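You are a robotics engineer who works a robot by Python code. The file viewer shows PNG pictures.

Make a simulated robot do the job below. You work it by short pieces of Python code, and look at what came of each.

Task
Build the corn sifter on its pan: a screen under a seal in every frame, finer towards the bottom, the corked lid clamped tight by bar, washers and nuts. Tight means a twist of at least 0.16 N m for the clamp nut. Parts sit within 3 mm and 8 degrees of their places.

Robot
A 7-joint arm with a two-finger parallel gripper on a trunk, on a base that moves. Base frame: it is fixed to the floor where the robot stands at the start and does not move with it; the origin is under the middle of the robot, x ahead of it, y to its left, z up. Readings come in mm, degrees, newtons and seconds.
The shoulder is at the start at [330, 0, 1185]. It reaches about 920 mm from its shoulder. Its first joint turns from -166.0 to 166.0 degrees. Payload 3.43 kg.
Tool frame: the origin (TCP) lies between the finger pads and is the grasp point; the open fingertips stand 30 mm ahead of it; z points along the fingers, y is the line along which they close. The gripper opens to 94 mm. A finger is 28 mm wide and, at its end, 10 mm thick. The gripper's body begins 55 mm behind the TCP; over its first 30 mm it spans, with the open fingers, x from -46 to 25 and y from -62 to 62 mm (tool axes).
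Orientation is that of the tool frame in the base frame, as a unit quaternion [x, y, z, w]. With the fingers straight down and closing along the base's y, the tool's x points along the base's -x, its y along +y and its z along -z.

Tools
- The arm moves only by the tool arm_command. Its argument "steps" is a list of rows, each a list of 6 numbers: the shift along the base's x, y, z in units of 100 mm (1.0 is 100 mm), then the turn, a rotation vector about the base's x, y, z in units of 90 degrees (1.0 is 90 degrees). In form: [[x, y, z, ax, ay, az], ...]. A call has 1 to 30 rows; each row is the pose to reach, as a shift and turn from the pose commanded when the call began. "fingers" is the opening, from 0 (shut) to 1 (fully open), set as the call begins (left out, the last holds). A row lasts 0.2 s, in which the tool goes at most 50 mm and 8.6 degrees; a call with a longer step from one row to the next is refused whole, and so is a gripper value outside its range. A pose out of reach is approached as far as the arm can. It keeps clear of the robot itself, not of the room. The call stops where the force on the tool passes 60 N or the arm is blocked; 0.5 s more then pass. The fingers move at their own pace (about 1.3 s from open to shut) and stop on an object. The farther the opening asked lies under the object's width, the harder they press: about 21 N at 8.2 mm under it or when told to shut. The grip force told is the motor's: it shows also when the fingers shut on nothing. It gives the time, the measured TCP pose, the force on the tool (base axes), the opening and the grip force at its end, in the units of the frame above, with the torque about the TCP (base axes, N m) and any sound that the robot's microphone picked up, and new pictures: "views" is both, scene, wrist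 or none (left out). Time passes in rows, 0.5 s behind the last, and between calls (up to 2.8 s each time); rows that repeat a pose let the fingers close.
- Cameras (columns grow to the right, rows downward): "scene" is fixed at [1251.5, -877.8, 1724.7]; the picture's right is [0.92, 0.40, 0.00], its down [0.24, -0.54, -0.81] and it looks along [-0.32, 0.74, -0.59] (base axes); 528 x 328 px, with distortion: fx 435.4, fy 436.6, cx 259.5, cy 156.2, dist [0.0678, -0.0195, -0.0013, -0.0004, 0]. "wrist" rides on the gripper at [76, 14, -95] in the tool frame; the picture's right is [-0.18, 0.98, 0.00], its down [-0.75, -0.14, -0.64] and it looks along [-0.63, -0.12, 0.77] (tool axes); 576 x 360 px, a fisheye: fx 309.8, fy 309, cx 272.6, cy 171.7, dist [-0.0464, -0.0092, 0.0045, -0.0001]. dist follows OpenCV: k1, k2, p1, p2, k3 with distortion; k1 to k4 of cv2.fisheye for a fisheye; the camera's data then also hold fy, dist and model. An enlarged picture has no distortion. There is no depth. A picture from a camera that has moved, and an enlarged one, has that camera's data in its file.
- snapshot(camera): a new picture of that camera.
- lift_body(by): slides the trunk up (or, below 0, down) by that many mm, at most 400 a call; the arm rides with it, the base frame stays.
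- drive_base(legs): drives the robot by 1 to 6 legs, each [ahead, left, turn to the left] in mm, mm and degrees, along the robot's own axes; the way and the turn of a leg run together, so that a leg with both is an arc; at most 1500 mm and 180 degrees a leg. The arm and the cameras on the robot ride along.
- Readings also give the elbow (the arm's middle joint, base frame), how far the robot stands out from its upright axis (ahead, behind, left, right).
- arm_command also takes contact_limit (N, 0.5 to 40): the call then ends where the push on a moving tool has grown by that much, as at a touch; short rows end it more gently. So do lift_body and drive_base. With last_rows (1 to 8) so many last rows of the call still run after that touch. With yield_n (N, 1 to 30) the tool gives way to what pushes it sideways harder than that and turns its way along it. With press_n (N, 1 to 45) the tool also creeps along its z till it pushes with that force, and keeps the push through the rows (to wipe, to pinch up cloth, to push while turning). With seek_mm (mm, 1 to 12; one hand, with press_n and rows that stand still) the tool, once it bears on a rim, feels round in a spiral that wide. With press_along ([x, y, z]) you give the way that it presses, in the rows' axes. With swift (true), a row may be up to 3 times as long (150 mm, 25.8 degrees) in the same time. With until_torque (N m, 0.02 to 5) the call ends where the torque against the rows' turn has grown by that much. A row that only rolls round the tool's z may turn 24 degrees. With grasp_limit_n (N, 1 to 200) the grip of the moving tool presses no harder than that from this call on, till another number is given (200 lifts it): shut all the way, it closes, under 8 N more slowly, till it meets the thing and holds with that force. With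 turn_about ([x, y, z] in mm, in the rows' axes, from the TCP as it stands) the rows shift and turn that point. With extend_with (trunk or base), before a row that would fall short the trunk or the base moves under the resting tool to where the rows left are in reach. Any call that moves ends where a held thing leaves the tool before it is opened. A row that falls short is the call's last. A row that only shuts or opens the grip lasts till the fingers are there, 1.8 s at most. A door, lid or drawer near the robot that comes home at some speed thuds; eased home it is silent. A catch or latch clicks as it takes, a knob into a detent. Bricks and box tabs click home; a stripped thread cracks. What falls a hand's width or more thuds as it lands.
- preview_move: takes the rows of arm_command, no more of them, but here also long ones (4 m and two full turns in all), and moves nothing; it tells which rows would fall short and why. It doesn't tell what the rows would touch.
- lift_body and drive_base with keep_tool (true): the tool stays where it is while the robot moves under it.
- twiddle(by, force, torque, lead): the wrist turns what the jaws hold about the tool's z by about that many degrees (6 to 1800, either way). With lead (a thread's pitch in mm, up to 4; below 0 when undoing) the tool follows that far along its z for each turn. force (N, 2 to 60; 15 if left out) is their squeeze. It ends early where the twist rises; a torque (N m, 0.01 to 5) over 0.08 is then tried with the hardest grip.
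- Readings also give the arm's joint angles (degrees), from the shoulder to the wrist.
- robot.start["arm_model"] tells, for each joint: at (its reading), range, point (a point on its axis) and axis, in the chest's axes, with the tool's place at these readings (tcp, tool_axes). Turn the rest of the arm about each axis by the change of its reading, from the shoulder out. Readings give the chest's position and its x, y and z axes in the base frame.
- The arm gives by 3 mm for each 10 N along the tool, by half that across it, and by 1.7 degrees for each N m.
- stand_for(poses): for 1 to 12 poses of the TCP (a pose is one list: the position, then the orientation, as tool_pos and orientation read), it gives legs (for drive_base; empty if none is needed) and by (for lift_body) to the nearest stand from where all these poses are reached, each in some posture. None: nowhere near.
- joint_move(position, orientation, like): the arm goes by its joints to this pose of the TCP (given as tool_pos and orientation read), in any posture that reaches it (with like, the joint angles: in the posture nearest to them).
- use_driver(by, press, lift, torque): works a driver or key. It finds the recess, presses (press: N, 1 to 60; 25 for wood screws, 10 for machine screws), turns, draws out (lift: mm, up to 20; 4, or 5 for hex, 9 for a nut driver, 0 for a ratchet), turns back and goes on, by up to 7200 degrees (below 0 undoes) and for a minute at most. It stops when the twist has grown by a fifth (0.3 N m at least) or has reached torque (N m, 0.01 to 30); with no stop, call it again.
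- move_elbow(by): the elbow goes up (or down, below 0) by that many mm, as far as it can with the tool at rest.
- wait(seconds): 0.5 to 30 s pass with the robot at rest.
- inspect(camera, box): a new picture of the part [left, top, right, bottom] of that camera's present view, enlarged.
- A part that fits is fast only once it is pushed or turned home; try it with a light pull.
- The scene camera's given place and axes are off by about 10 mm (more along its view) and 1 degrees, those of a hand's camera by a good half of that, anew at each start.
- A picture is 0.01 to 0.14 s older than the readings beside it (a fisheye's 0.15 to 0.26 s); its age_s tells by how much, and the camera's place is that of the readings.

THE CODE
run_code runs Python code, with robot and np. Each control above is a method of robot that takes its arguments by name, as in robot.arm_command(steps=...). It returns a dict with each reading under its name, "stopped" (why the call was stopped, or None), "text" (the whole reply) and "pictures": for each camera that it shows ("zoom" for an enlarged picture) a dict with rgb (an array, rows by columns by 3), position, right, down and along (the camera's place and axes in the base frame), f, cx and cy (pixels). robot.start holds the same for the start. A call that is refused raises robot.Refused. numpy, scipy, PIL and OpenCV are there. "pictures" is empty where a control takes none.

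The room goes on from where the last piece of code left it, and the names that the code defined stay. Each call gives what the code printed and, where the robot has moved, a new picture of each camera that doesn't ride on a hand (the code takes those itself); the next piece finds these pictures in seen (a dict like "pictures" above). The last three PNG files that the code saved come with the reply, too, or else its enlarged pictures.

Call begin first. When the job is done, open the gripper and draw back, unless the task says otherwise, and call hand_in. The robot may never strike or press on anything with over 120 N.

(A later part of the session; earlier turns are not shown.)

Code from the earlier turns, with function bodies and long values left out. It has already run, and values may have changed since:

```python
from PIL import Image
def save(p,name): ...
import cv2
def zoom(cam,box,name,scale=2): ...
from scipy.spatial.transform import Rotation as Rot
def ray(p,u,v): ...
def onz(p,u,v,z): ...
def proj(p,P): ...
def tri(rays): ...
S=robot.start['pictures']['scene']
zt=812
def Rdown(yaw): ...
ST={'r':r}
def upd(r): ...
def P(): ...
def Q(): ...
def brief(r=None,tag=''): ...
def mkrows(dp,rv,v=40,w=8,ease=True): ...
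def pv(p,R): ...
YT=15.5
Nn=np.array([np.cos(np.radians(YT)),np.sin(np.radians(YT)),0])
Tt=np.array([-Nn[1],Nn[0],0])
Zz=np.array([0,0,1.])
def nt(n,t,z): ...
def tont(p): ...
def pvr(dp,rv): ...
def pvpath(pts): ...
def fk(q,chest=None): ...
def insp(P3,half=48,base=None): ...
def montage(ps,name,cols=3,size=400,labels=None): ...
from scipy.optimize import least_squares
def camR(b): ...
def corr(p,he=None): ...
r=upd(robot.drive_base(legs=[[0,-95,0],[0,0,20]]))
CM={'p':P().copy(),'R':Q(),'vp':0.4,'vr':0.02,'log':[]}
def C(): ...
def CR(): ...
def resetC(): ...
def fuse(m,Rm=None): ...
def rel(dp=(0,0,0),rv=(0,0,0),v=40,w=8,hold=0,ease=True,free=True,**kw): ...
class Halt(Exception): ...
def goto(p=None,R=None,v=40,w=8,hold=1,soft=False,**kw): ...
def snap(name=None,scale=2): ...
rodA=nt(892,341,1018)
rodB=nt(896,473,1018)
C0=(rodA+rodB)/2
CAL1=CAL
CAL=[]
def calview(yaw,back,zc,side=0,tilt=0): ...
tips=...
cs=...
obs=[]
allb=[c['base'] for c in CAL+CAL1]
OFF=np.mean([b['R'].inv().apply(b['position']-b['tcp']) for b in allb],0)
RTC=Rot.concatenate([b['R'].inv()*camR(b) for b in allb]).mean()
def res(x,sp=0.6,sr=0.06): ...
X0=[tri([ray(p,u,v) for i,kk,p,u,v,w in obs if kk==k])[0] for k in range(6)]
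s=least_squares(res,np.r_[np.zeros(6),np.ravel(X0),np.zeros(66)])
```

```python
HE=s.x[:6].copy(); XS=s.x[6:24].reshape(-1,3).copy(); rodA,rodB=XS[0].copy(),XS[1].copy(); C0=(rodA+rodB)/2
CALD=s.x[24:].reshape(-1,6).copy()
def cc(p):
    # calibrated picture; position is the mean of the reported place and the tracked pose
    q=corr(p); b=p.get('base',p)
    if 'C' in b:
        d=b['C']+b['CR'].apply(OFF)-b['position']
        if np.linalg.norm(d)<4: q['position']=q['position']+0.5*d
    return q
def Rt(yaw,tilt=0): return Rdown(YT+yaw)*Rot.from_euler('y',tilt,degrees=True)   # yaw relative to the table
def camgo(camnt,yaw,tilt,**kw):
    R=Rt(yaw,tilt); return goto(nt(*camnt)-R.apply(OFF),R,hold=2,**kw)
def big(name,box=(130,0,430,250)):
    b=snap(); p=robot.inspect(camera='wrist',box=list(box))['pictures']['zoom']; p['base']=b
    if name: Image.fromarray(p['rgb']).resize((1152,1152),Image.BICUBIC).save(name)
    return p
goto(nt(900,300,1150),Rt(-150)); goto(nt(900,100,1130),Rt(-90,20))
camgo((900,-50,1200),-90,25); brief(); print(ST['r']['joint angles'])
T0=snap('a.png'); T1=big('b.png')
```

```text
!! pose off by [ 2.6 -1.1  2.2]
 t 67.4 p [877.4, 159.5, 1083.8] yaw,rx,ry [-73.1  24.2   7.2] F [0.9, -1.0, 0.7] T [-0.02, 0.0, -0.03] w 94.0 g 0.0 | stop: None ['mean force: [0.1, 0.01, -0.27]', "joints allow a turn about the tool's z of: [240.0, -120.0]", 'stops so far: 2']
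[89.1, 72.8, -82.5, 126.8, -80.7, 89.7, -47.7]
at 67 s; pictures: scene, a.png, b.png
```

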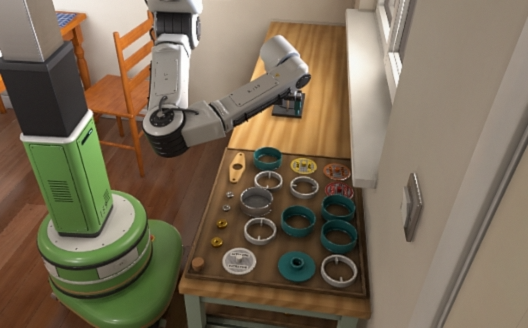

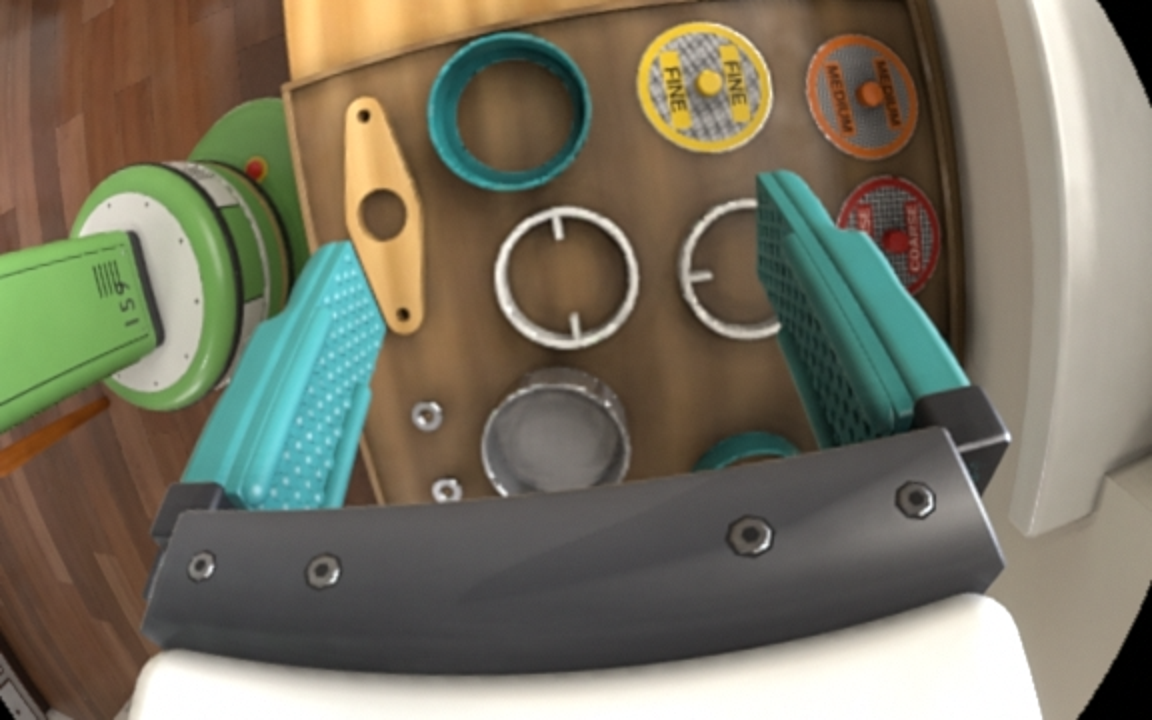

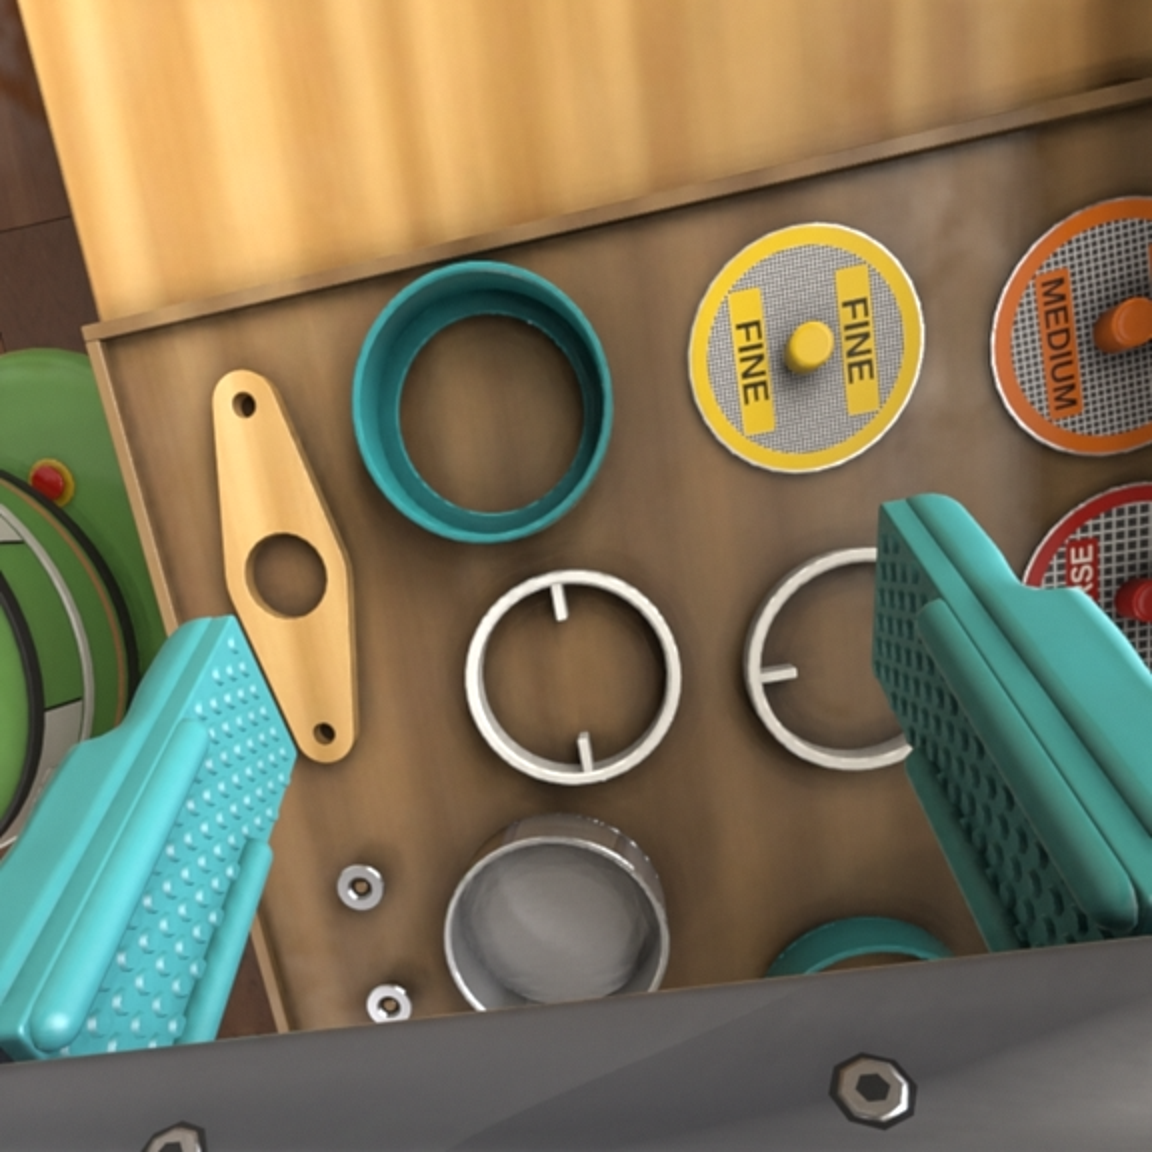

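```python
import time
G={}
for n,(u,v,h) in dict(bar=(237,167,8),f1=(267,155,30),fine=(303,166,5),med=(336,172,5),coarse=(339,190,5),s1=(268,179,15),s2=(304,186,15),pan=(256,196,35),f2=(298,216,30),f3=(339,205,30),f4=(339,233,30),s3=(260,229,15),xf=(239,261,5),lid=(296,266,10),s4=(339,268,15),cork=(198,262,25),n1=(217,242,12),n2=(222,223,12),w1=(227,207,10),w2=(230,194,10)).items():
    G[n]=onz(S,u,v,zt+h)+nt(14,2,-10)
print({k:tont(v).round() for k,v in G.items()})
for n,(u,v,z) in dict(f1=(483,403,838),fine=(806,346,806),s1=(573,677,822),bar=(287,575,815),w2=(360,887,815)).items(): print(n,tont(onz(cc(T1),u/2,v/2,z)).round(1))
MASK=np.zeros((360,576),np.uint8)
for poly in ([(315,243),(348,236),(390,325),(348,508),(180,490),(250,320)],[(752,168),(795,168),(868,230),(975,385),(1012,435),(945,435),(815,455),(752,275)],[(150,480),(348,502),(600,480),(945,420),(1010,400),(1152,400),(1152,720),(0,720),(140,630)]):
    cv2.fillPoly(MASK,[np.array(poly,np.int32)//2],1)
MASK=cv2.dilate(MASK,np.ones((5,5),np.uint8))
VIEWS={k:[] for k in G}
RAD=dict(bar=85,cork=22,n1=20,n2=20,w1=16,w2=16)
def survey(names=None):
    b=snap(); got=[]
    for n in (names or G):
        g=G[n]; rr=RAD.get(n,55); d=np.linalg.norm(g-b['position'])
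        if (g-b['position'])@b['along']<0.5*d or d>520: continue
        u,v=proj(b,g)[0]
        if not(20<u<556 and 8<v<300) or MASK[int(v),int(u)]: continue
        half=max(30,rr/d*310*1.15)
        if v-half<0: half=half*1.0
        p=insp(g,half,b)
        if p is not None: VIEWS[n].append(p); got.append(n)
    print(got); return b
survey()
for st in [((850,-150,1130),-90,25),((1000,-150,1130),-90,25),((1000,-350,1130),-90,25),((820,-330,1130),-90,25)]:
    camgo(*st); print(ST['r']['joint angles'],tont(np.array(ST['r']['elbow'])).round()); survey()
big('a.png')
```

```text
{'bar': array([750., -33., 810.]), 'f1': array([846.,  19., 832.]), 'fine': array([971.,   7., 807.]), 'med': array([1082.,  -11.,  807.]), 'coarse': array([1091., -102.,  807.]), 's1': array([863., -91., 817.]), 's2': array([ 981., -110.,  817.]), 'pan': array([ 840., -200.,  837.]), 'f2': array([ 971., -263.,  832.]), 'f3': array([1088., -200.,  832.]), 'f4': array([1087., -313.,  832.]), 's3': array([ 867., -314.,  817.]), 'xf': array([ 827., -427.,  807.]), 'lid': array([ 977., -427.,  812.]), 's4': array([1087., -422.,  817.]), 'cork': array([ 726., -461.,  827.]), 'n1': array([ 757., -376.,  814.]), 'n2': array([ 755., -303.,  814.]), 'w1': array([ 756., -233.,  812.]), 'w2': array([ 754., -174.,  812.])}
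f1 [854.7  -0.9 838. ]
fine [978.    1.5 806. ]
s1 [ 870.3 -109.   822. ]
bar [758.1 -49.1 815. ]
w2 [ 758.4 -190.4  815. ]
['bar', 'f1', 'fine', 'med', 'coarse', 's1', 's2', 'pan', 'w1', 'w2']
[111.0, 66.8, -92.1, 122.8, -86.6, 93.7, -72.3] [ 533. -371. 1124.]
['coarse', 's1', 's2', 'pan', 'f3', 'n2', 'w1', 'w2']
[86.2, 69.2, -85.3, 99.5, -85.8, 90.7, -72.7] [ 680. -371. 1143.]
['bar', 'coarse', 's1', 's2', 'f2', 'w2']
[88.8, 75.2, -83.3, 68.0, -82.2, 97.9, -105.6] [ 666. -390. 1178.]
['f2', 'f4', 's3', 'lid', 'n1', 'n2', 'w1']
[118.0, 74.0, -89.5, 97.7, -81.6, 99.3, -103.7] [ 487. -375. 1165.]
['f2', 'f4', 's3', 'xf', 's4', 'cork', 'n1', 'n2', 'w1']
at 75 s; pictures: scene, a.png
```

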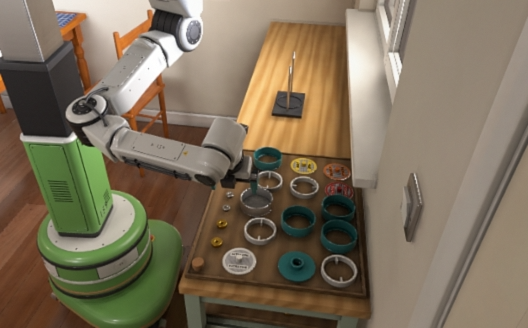

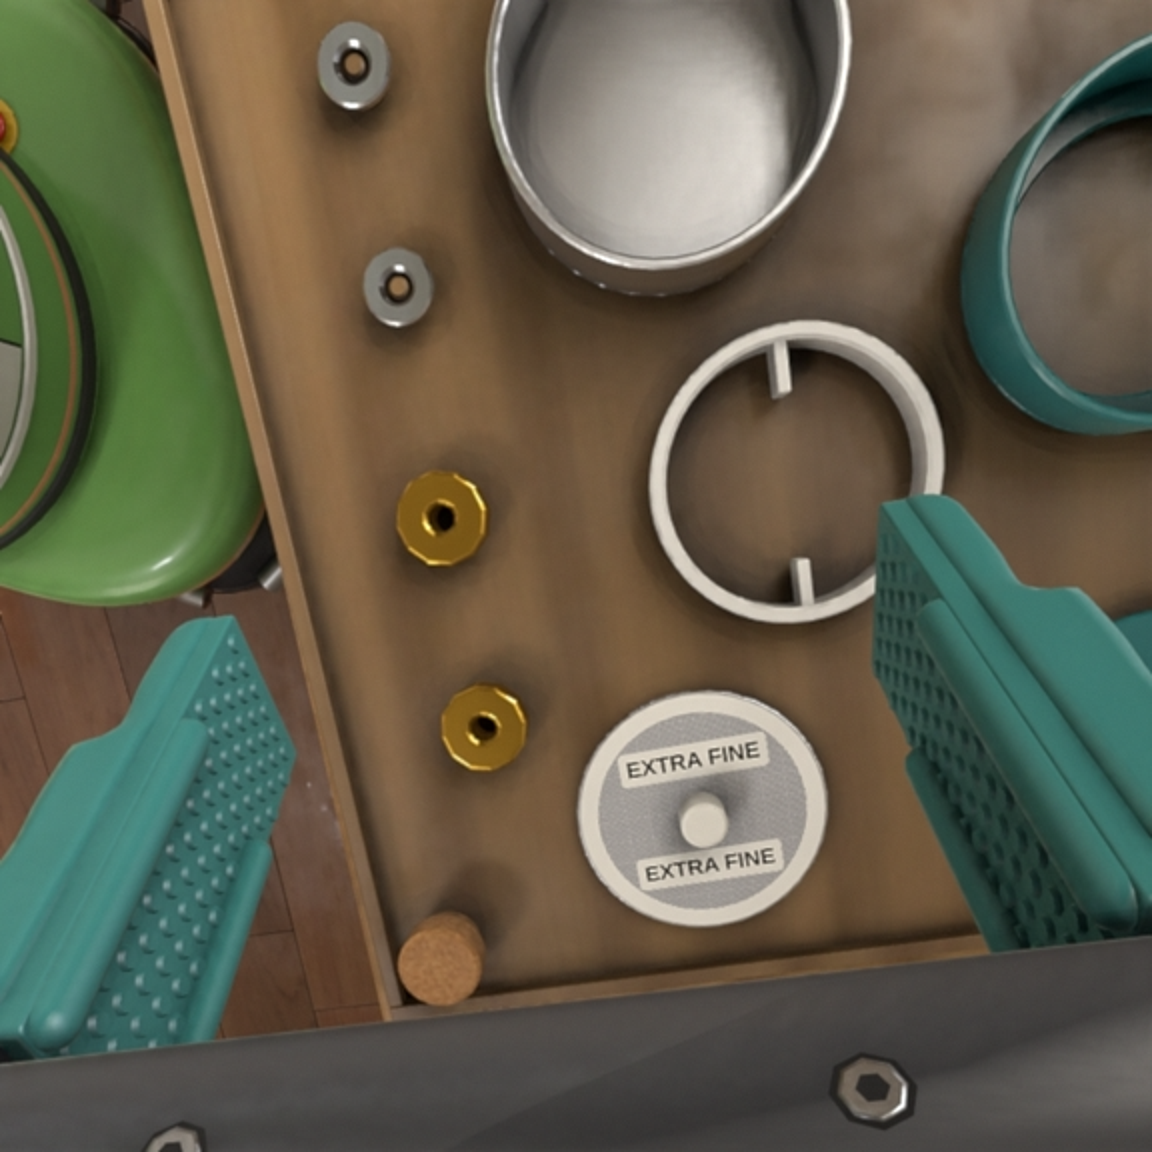

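```python
for k in G: G[k]=G[k]+nt(6,-15,0)
def station(st,names=None):
    R=Rt(st[1],st[2]); p=nt(*st[0])-R.apply(OFF); t=pv(p,R)
    if 'every row' not in t: print(st,t); return
    camgo(*st); print(st,ST['r']['joint angles'],tont(np.array(ST['r']['elbow'])).round()); return survey(names)
for st in [((900,-420,1060),-180,0),((900,-260,1060),-180,0),((900,-100,1060),-180,0),((880,50,1080),-135,0),((950,100,1100),-90,10),((880,-20,1100),0,10),((900,-160,1100),-10,10),((900,-300,1100),-30,10),((920,-370,1100),-40,10)]:
    station(st)
print({k:len(v) for k,v in VIEWS.items()})
montage(VIEWS['f1'][:3]+VIEWS['f2'][:6],'a.png',3,480); montage(VIEWS['pan'][:3]+VIEWS['lid'][:3]+VIEWS['s3'][:3],'b.png',3,480)
montage(VIEWS['cork'][:3]+VIEWS['n1'][:3]+VIEWS['w1'][-3:],'c.png',3,480)
```

```text
((900, -420, 1060), -180, 0) [115.8, 75.9, -93.0, 102.1, -104.5, 90.2, -9.2] [ 495. -380. 1179.]
['bar', 'pan', 's3', 'xf', 'cork', 'n1', 'n2', 'w1', 'w2']
((900, -260, 1060), -180, 0) [111.5, 71.7, -96.8, 126.0, -108.7, 95.5, 18.9] [ 525. -379. 1151.]
['bar', 'f1', 's1', 'pan', 'xf', 'cork', 'n1', 'n2', 'w1', 'w2']
((900, -100, 1060), -180, 0) [87.8, 71.5, -101.4, 139.1, -110.5, 96.9, 56.2] [ 671. -378. 1146.]
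['bar', 'f1', 'pan', 'n1', 'n2', 'w1']
((880, 50, 1080), -135, 0) [63.9, 74.2, -99.6, 142.1, -107.1, 96.8, 38.1] [ 804. -320. 1162.]
['bar', 'f1', 's1', 'f2', 's3', 'w2']
((950, 100, 1100), -90, 10) [58.9, 77.4, -95.1, 121.1, -99.3, 83.2, -23.1] [ 832. -305. 1188.]
['f1', 'fine', 's1', 's2']
((880, -20, 1100), 0, 10) [61.9, 84.1, -99.4, 114.0, -90.8, 89.4, -123.1] [ 821. -326. 1224.]
['fine', 'med', 'coarse', 's1', 's2', 'pan', 'f2', 's3', 'lid']
((900, -160, 1100), -10, 10) [79.7, 86.2, -99.4, 105.3, -89.4, 89.5, -139.9] [ 723. -382. 1241.]
['fine', 'coarse', 's2', 'f2', 'f3', 'f4', 's3', 'xf', 'lid']
((900, -300, 1100), -30, 10) [91.4, 86.5, -98.7, 89.0, -87.8, 89.8, -147.9] [ 652. -400. 1242.]
['med', 'coarse', 'f2', 'f3', 'f4', 's3', 'xf', 'lid', 's4', 'cork']
((920, -370, 1100), -40, 10) [89.7, 86.6, -98.2, 72.7, -86.3, 90.3, -152.8] [ 660. -398. 1241.]
['f3', 'f4', 'xf', 'lid', 's4']
{'bar': 6, 'f1': 5, 'fine': 4, 'med': 3, 'coarse': 6, 's1': 7, 's2': 6, 'pan': 6, 'f2': 7, 'f3': 4, 'f4': 5, 's3': 7, 'xf': 6, 'lid': 5, 's4': 3, 'cork': 4, 'n1': 5, 'n2': 6, 'w1': 7, 'w2': 6}
at 92 s; pictures: scene, a.png, b.png, c.png
```

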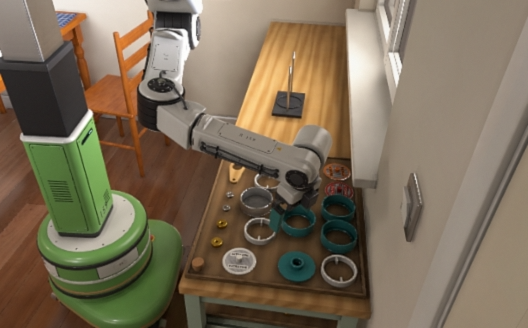

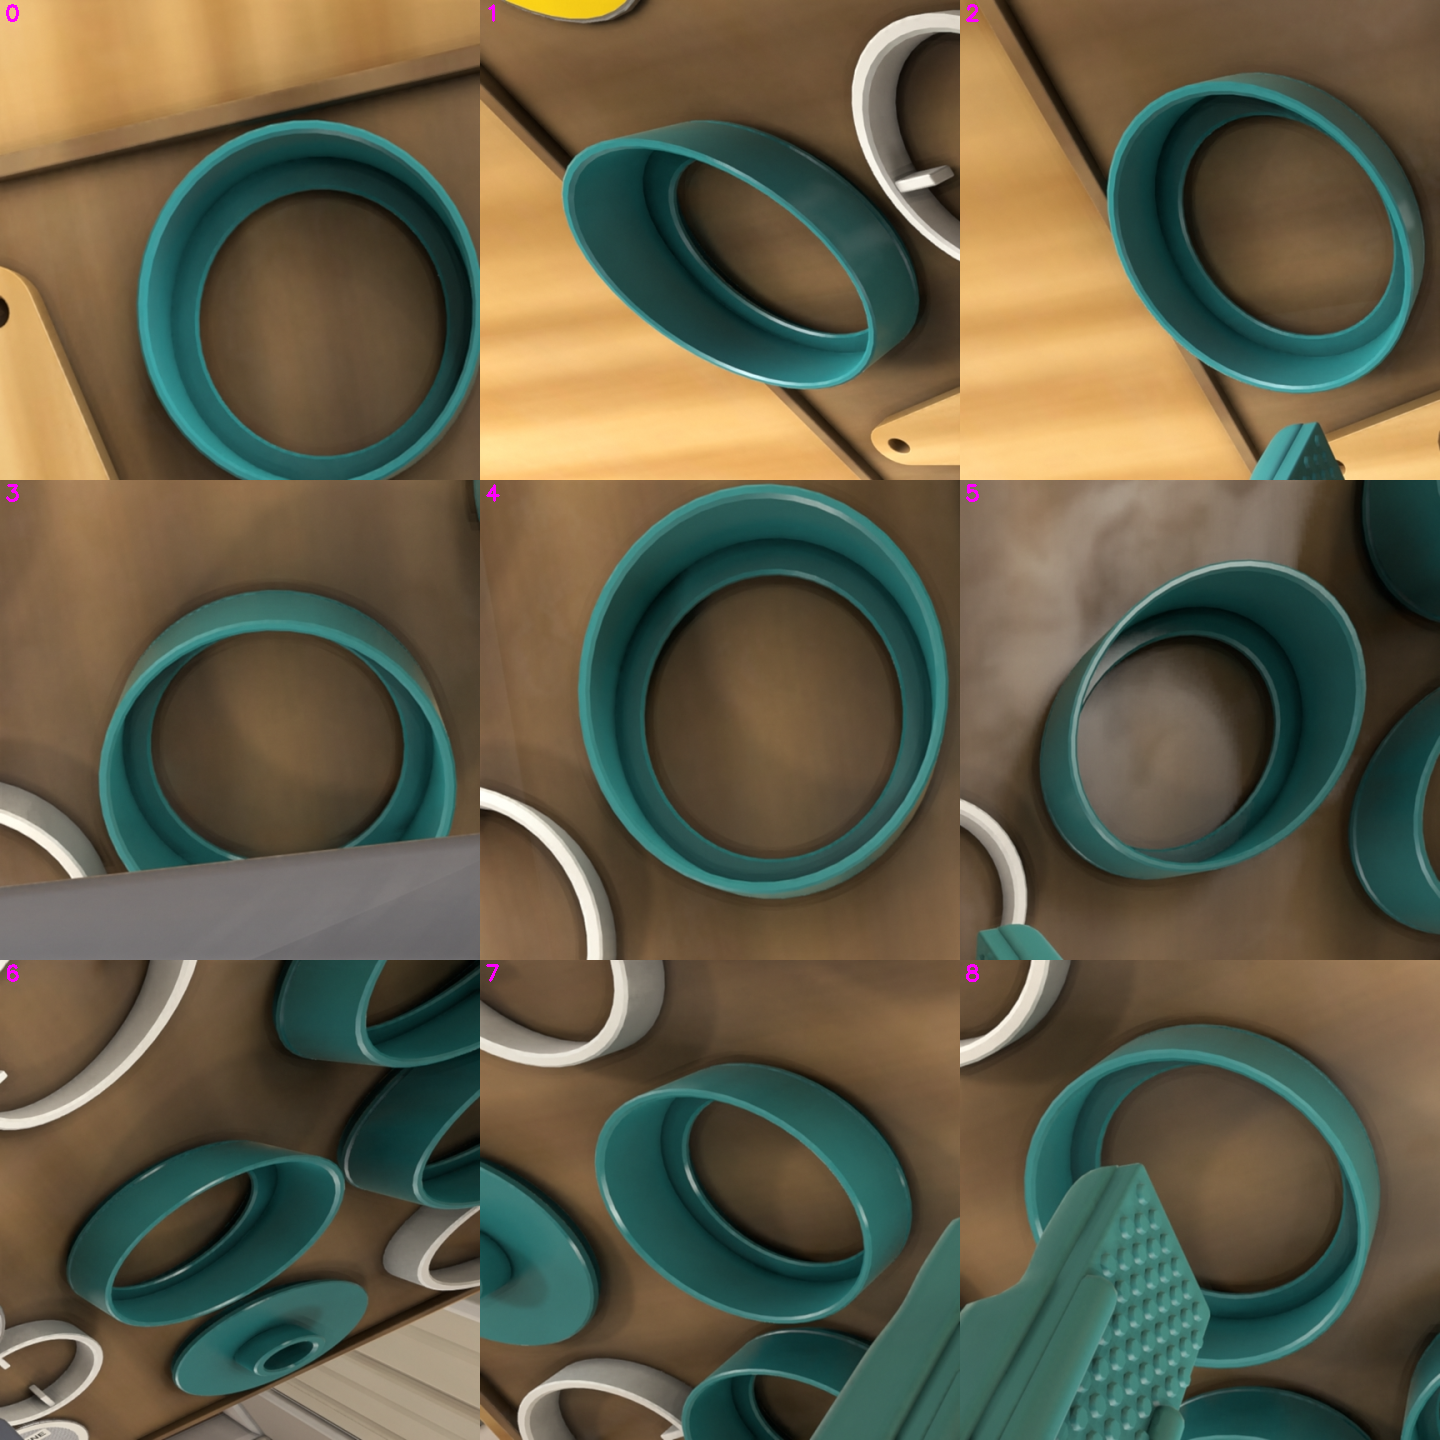

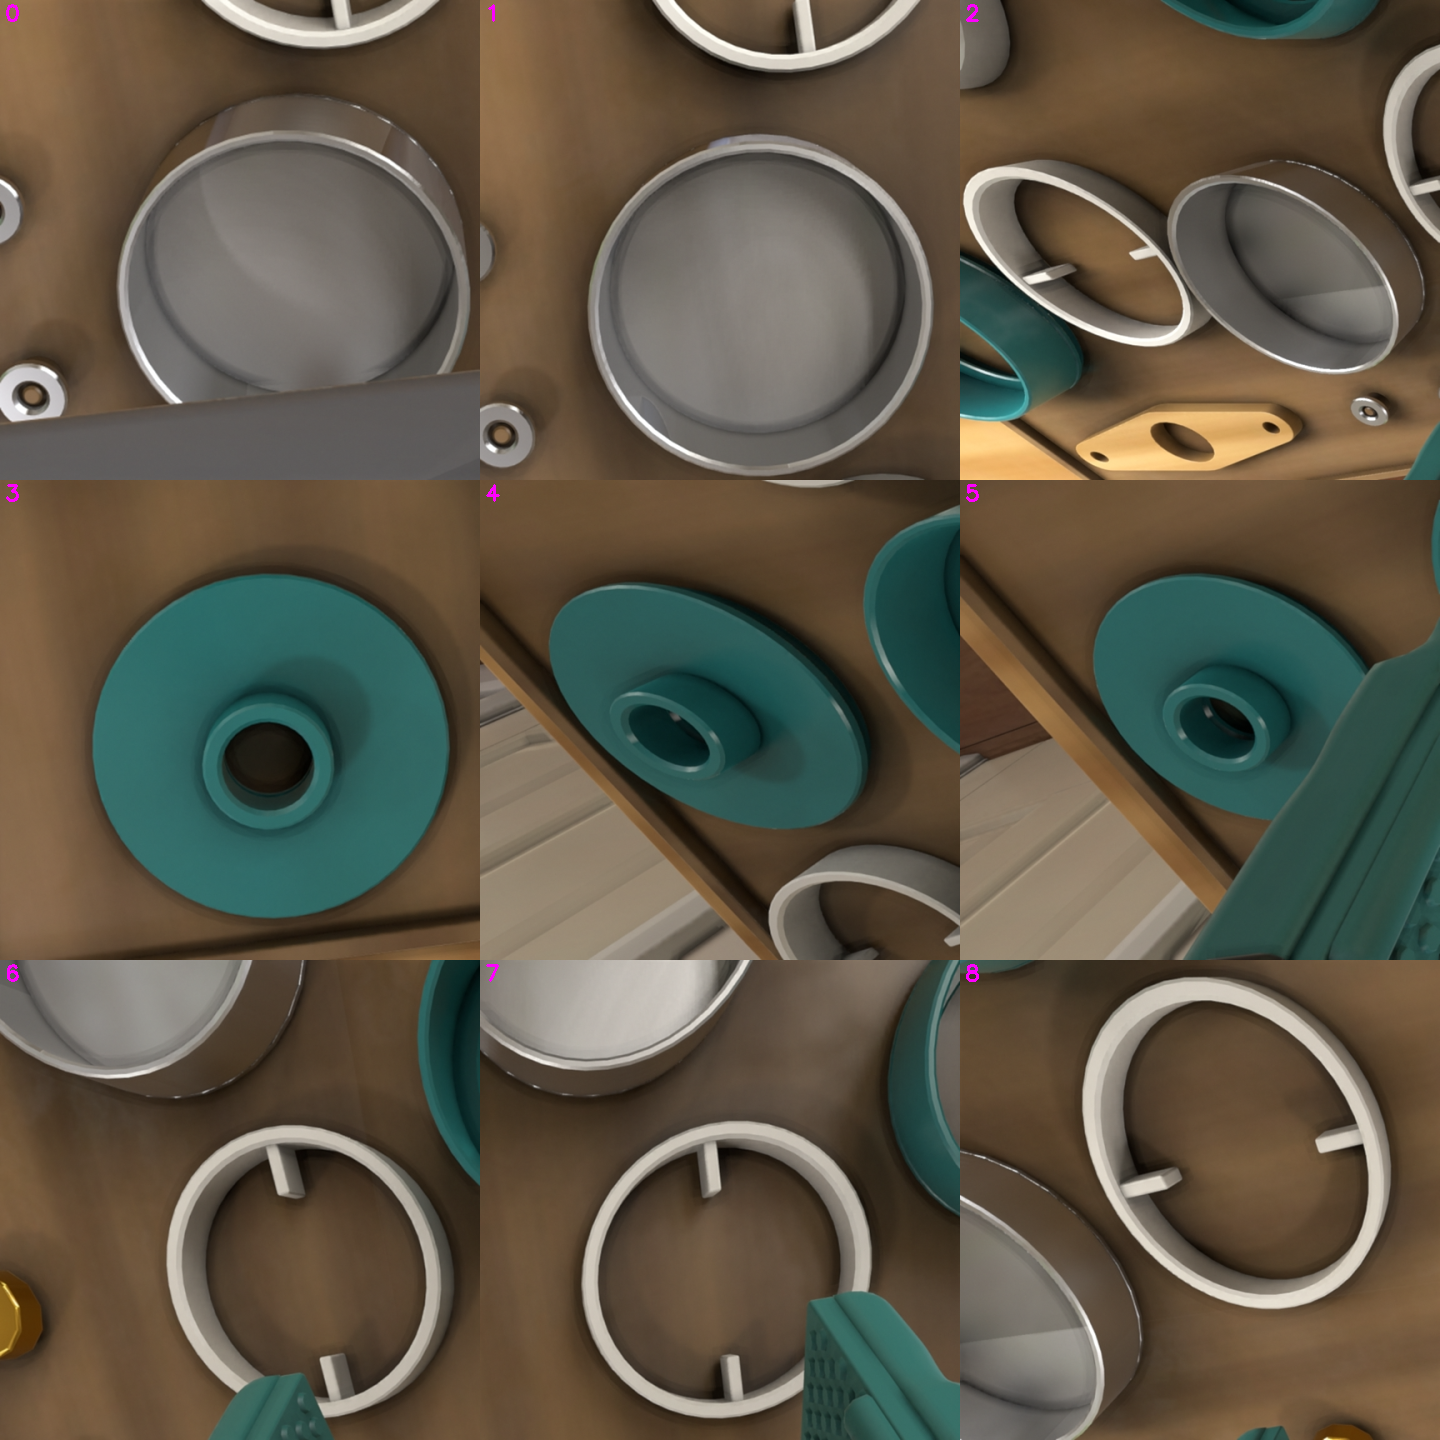

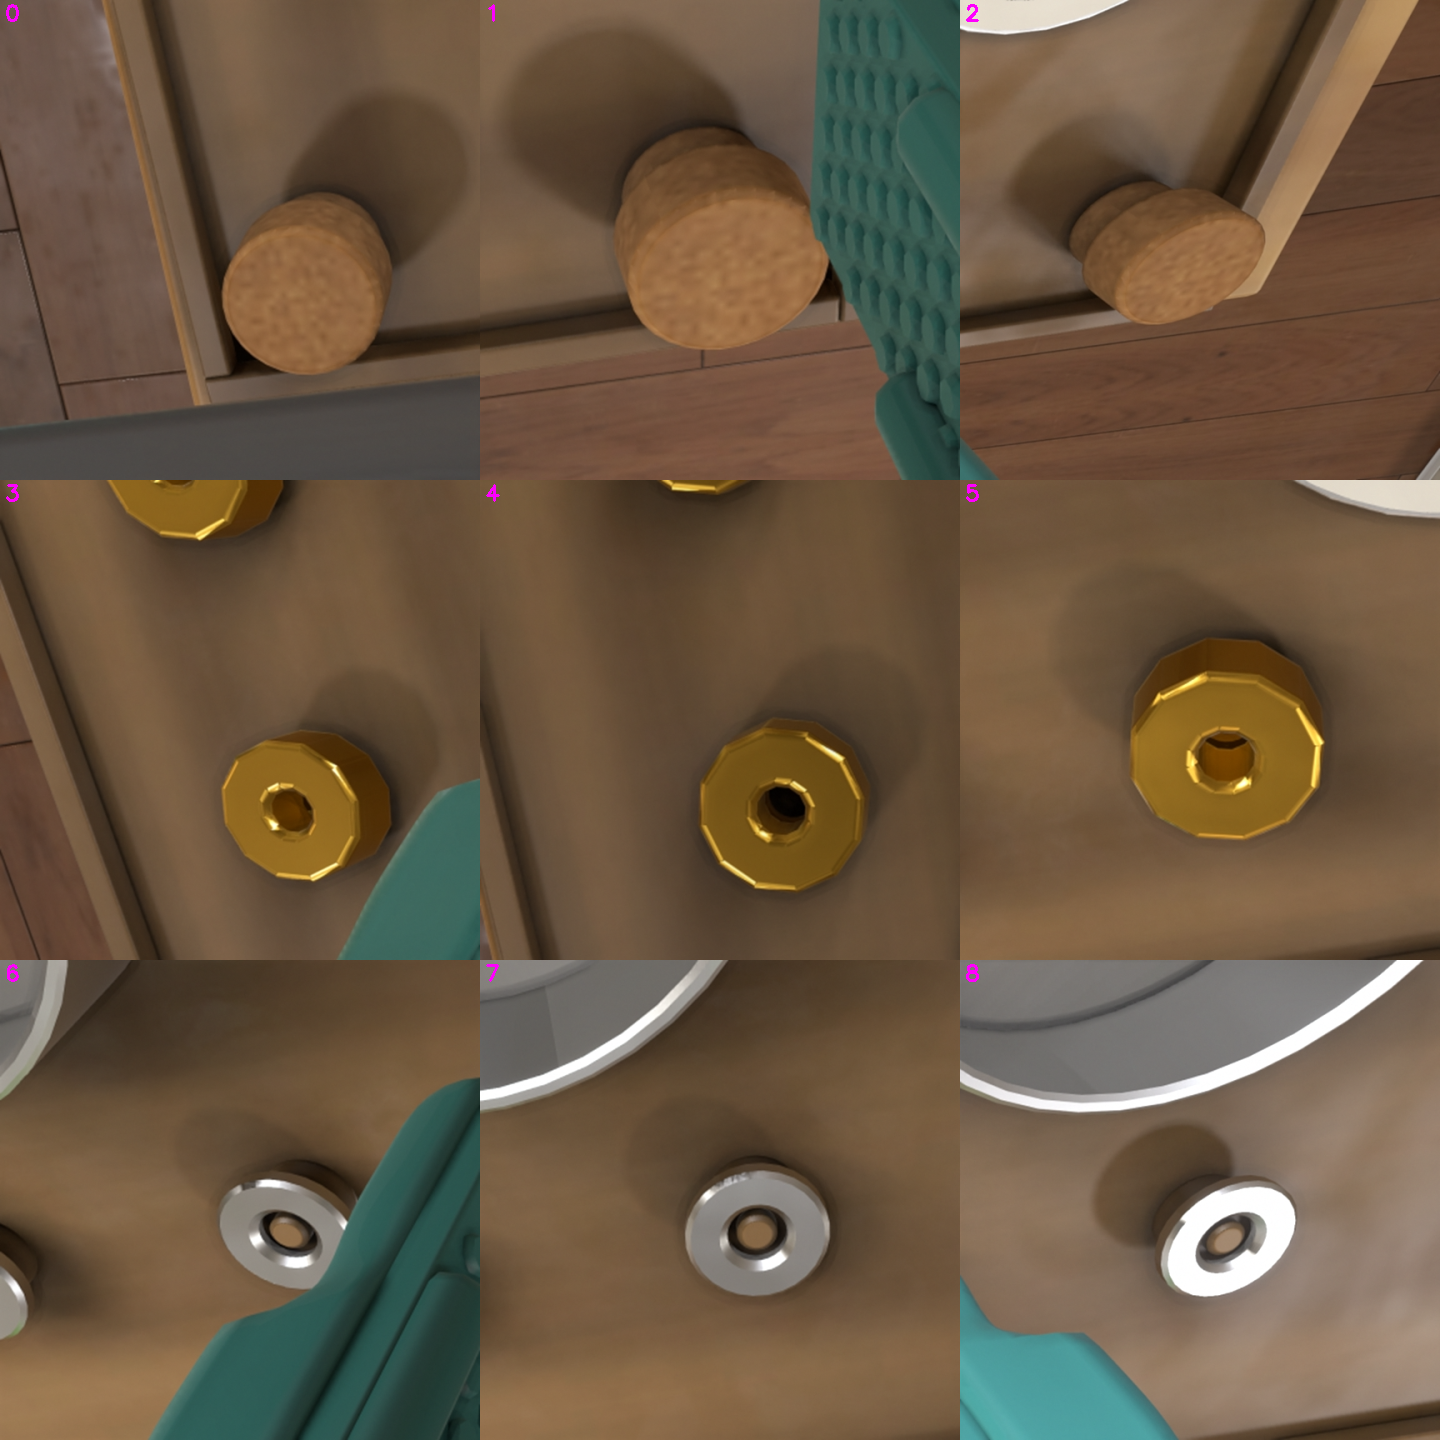

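```python
from scipy.ndimage import map_coordinates, gaussian_filter
def pproj(q,X):
    D=np.asarray(X,float)-q['position']; zc=D@q['along']
    return np.stack([q['cx']+q['f']*(D@q['right'])/zc,q['cy']+q['f']*(D@q['down'])/zc],-1)
def vis(q,X,mask=True):
    uv=pproj(q,X); h,w=q['rgb'].shape[:2]
    ok=(uv[...,0]>3)&(uv[...,0]<w-4)&(uv[...,1]>3)&(uv[...,1]<h-4)
    if mask:
        b=dict(q['base']); b['position']=q['position']; 
        bb=corr(q['base']); bb['position']=q['position']
        ub=proj(bb,np.reshape(X,(-1,3))).reshape(uv.shape)
        ok&=MASK[np.clip(ub[...,1].astype(int),0,359),np.clip(ub[...,0].astype(int),0,575)]==0
    return ok
def rect(q,c,z,half=60,res=0.25):
    a=np.arange(-half,half,res); A,B=np.meshgrid(a,a)
    X=np.array([c[0],c[1],z])+A[...,None]*Nn-B[...,None]*Tt      # right = +n, up = +t
    uv=pproj(q,X).astype(np.float32)
    return cv2.remap(q['rgb'],uv[...,0],uv[...,1],cv2.INTER_LINEAR),X
def fim(q,s=1.0):
    return cv2.GaussianBlur(np.sqrt(q['rgb'].astype(np.float32)/255+0.01),(0,0),s)
def samp(F,uv):
    uv=uv.astype(np.float32); sh=uv.shape[:-1]; u=uv.reshape(-1,2); n=len(u); pad=(-n)%1000
    u=np.r_[u,np.zeros((pad,2),np.float32)].reshape(-1,1000,2)
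    return cv2.remap(F,u[...,0],u[...,1],cv2.INTER_LINEAR).reshape(-1,3)[:n].reshape(sh+(3,))
TH=np.linspace(0,2*np.pi,90,endpoint=False); U=np.stack([np.cos(TH),np.sin(TH),0*TH],1)
def coarse(ps,c,zs,rs,span=16,mask=True):
    qs=[cc(p) for p in ps]; best=[]
    half=int(max(rs)+span+2)
    for z in zs:
        J=0
        for q in qs:
            im,X=rect(q,c,z,half,0.5); ok=cv2.resize(vis(q,X[::4,::4],mask).astype(np.float32),im.shape[:2][::-1])>0.99
            F=cv2.GaussianBlur(np.sqrt(im.astype(np.float32)/255+.01),(0,0),1.0)
            gx=cv2.Sobel(F,cv2.CV_32F,1,0)/8; gy=cv2.Sobel(F,cv2.CV_32F,0,1)/8
            j=np.stack([(gx*gx).sum(2),(gx*gy).sum(2),(gy*gy).sum(2)],-1); m=j[...,0]+j[...,2]
            J=J+j/(m+0.02**2)[...,None]*ok[...,None]
        for r in rs:
            k=int(r*2+3); yy,xx=np.mgrid[-k:k+1,-k:k+1]; d=np.hypot(xx,yy)+1e-6; ring=np.exp(-(d-2*r)**2/2/0.8**2); ring/=ring.sum()
            cx,cy=xx/d,yy/d
            sc=cv2.filter2D(J[...,0]-J[...,2],-1,(ring*(cx*cx-cy*cy)).astype(np.float32))+cv2.filter2D(J[...,1],-1,(ring*4*cx*cy).astype(np.float32))
            h=half*2; sub=sc[h-2*span:h+2*span+1,h-2*span:h+2*span+1]; i,j=np.unravel_index(sub.argmax(),sub.shape)
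            best.append((sub.max()/len(qs),np.array([c[0],c[1],z])+(j/2-span)*Nn-(i/2-span)*Tt,r))
    best.sort(key=lambda b:-b[0]); out=[]
    for b in best:
        if all(abs(b[2]-o[2])>1.6 or abs(b[1][2]-o[1][2])>6 for o in out): out.append(b)
        if len(out)>=5: break
    return out
t0=time.time()
for n,zs,rs in [('f2',range(804,852,3),np.arange(32,52,1.)),('pan',range(804,852,3),np.arange(40,52,1.)),('s3',range(800,835,3),np.arange(33,48,1.)),('xf',range(798,830,3),np.r_[np.arange(6,11,1.),np.arange(35,47,1.)]),('lid',range(804,840,3),np.r_[np.arange(9,20,1.),np.arange(44,52,1.)])]:
    print(n,[(round(float(a),2),tont(b).round(1).tolist(),float(r)) for a,b,r in coarse(VIEWS[n],G[n],zs,rs)],round(time.time()-t0))
```

```text
f2 [(0.68, [974.4, -283.0, 846.0], 46.0), (0.67, [974.9, -284.0, 843.0], 48.0), (0.62, [974.9, -283.5, 816.0], 37.0), (0.58, [974.9, -284.0, 813.0], 48.0), (0.58, [973.9, -280.5, 846.0], 44.0)] 25
pan [(0.78, [845.1, -218.0, 840.0], 48.0), (0.71, [843.6, -218.0, 840.0], 46.0), (0.58, [845.1, -217.0, 843.0], 44.0), (0.52, [846.6, -214.0, 849.0], 46.0), (0.52, [844.1, -223.0, 831.0], 48.0)] 42
s3 [(0.72, [871.5, -327.9, 824.0], 44.0), (0.67, [871.5, -327.9, 824.0], 39.0), (0.63, [869.0, -328.9, 824.0], 42.0), (0.58, [872.0, -327.9, 809.0], 40.0), (0.57, [874.0, -326.4, 809.0], 42.0)] 55
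xf [(0.88, [829.9, -435.3, 810.0], 44.0), (0.68, [829.9, -435.3, 807.0], 46.0), (0.67, [830.4, -434.8, 825.0], 8.0), (0.65, [829.9, -435.8, 810.0], 37.0), (0.56, [831.4, -432.3, 816.0], 42.0)] 69
lid [(0.8, [980.8, -434.3, 831.0], 12.0), (0.71, [980.8, -435.3, 816.0], 48.0), (0.62, [980.3, -434.3, 831.0], 17.0), (0.6, [980.3, -431.3, 831.0], 14.0), (0.59, [982.8, -434.8, 816.0], 50.0)] 88
at 92 s; pictures: none, as the robot has not moved
```

```python
def edges(q,F,c,r,z,w,mask=True,th=None,pol=None):
    Uu=U if th is None else np.stack([np.cos(th),np.sin(th),0*th],1)
    X0=np.array([c[0],c[1],z])+r*Uu
    uv=pproj(q,X0); tg=pproj(q,X0+0.1*np.cross(Zz,Uu))-uv; tg/=np.linalg.norm(tg,axis=1)[:,None]; nr=np.c_[tg[:,1],-tg[:,0]]
    nr*=np.sign(((pproj(q,X0+0.1*Uu)-uv)*nr).sum(1))[:,None]
    sc=q['f']/((X0-q['position'])@q['along'])
    s=np.linspace(-w,w,41); pts=uv[:,None]+nr[:,None]*(s[None,:,None]*sc[:,None,None])
    g=0
    for k in(-1.5,0,1.5): g=g+samp(F,pts+nr[:,None]*0.7+tg[:,None]*k)-samp(F,pts-nr[:,None]*0.7+tg[:,None]*k)
    g=np.linalg.norm(g,axis=2)/3 if pol is None else np.maximum(g@np.array(pol,float),0)/3
    j=(g*(1-0.3*(s/w)**2)).argmax(1); ii=np.arange(len(j))
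    ok=vis(q,X0,mask)&(j>0)&(j<40)&(g[ii,j]>0.012)
    return X0[ok],Uu[ok],pts[ii,j][ok],nr[ok],sc[ok],np.minimum(g[ii,j][ok]/0.05,1)
def fitc(ps,c,circs,free='rz',ws=(2.0,1.2,0.7,0.6),mask=True,sp=0.5,verbose=True,qs=None,th=None):
    qs=qs or [cc(p) for p in ps]; Fs=[fim(q) for q in qs]; nv=len(qs); nc=len(circs)
    x=np.r_[c[0],c[1],np.ravel([k[:2] for k in circs]),np.zeros(3*nv)]; x0=x.copy()
    for w in ws:
        E=[]
        for i,q in enumerate(qs):
            q2=dict(q); q2['position']=q['position']+x[2+2*nc+3*i:][:3]
            for k in range(nc): E.append((i,k)+edges(q2,Fs[i],x[:2],x[2+2*k],x[3+2*k],w,mask,th,circs[k][2] if len(circs[k])>2 else None))
        def rs(x,raw=False):
            o=[]
            for i,k,X0,Uu,pts,nr,sc,wt in E:
                X=np.array([x[0],x[1],x[3+2*k]])+x[2+2*k]*Uu-x[2+2*nc+3*i:][:3]
                e=((pproj(qs[i],X)-pts)*nr).sum(1)/sc
                if raw: o.append(e)
                else: e=e/0.25; o.append(wt*np.sign(e)*np.sqrt(np.log1p(e*e))*0.8)
            if raw: return o
            d=(x-x0)[2:2+2*nc].reshape(-1,2)
            return np.r_[np.concatenate(o),x[2+2*nc:]/sp,d[:,0]/(3 if 'r' in free else 0.01),d[:,1]/(5 if 'z' in free else 0.01)]
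        x=least_squares(rs,x,max_nfev=25).x
    e=rs(x,True); q=np.concatenate(e)
    out=dict(c=np.array([x[0],x[1],x[3]]),circs=x[2:2+2*nc].reshape(-1,2),off=x[2+2*nc:].reshape(-1,3),qs=qs,inl=(np.abs(q)<0.3).sum(),n=len(q))
    if verbose: print(tont(out['c']).round(1),out['circs'].round(2).tolist(),'inl',out['inl'],'/',out['n'],'off',np.abs(out['off']).max().round(1))
    return out
def overlay(f,extra=(),idx=None):
    ims=[]
    for i,q in enumerate(f['qs']):
        if idx is not None and i not in idx: continue
        im=q['rgb'].copy(); t=np.linspace(0,2*np.pi,72,endpoint=False); Uu=np.stack([np.cos(t),np.sin(t),0*t],1)
        for k,(r,z) in enumerate(list(f['circs'])+list(extra)):
            for u,v in pproj(q,np.array([f['c'][0],f['c'][1],z])+r*Uu-f['off'][i]):
                if abs(u)<2000 and abs(v)<2000: cv2.circle(im,(int(round(u*4)),int(round(v*4))),5,(255,0,0) if k<len(f['circs']) else (255,255,0),-1,cv2.LINE_AA,2)
        ims.append(im)
    return ims
FIT={}
FIT['f2']=fitc(VIEWS['f2'],nt(974.8,-283.5,0),[(48,843),(45,844),(37,816)])
FIT['pan']=fitc(VIEWS['pan'],nt(845,-218,0),[(48,840),(45,840)])
FIT['s3']=fitc(VIEWS['s3'],nt(871.5,-328,0),[(44,824),(39,824)])
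FIT['xf']=fitc(VIEWS['xf'],nt(830,-435.3,0),[(44,810),(37,810),(8,825)])
FIT['lid']=fitc(VIEWS['lid'],nt(980.8,-435,0),[(48,816),(17,831),(12,831)])
montage(overlay(FIT['f2'],[(45,816),(48,813)],[1,2,4])+overlay(FIT['pan'],[(48,806)],[1,2,3]),'a.png',3,576)
montage(overlay(FIT['s3'],[(44,807),(39,807)],[0,1,2])+overlay(FIT['xf'],[(8,810)],[0,1])+overlay(FIT['lid'],[(17,816)],[1]),'b.png',3,576)
```

```text
[ 974.6 -283.5  843.1] [[48.05, 843.09], [44.99, 842.91], [36.92, 814.95]] inl 1473 / 1579 off 0.9
[ 845.1 -218.1  840.7] [[48.06, 840.67], [45.03, 840.51]] inl 959 / 989 off 1.3
[ 871.6 -327.6  824.6] [[44.28, 824.6], [39.42, 824.23]] inl 1085 / 1103 off 1.1
[ 830.2 -435.6  809.8] [[44.19, 809.79], [36.79, 810.45], [8.0, 824.04]] inl 1555 / 1595 off 0.9
[ 981.3 -435.3  815.8] [[48.3, 815.77], [17.06, 829.79], [11.94, 829.51]] inl 1276 / 1308 off 1.4
at 92 s; pictures: a.png, b.png
```

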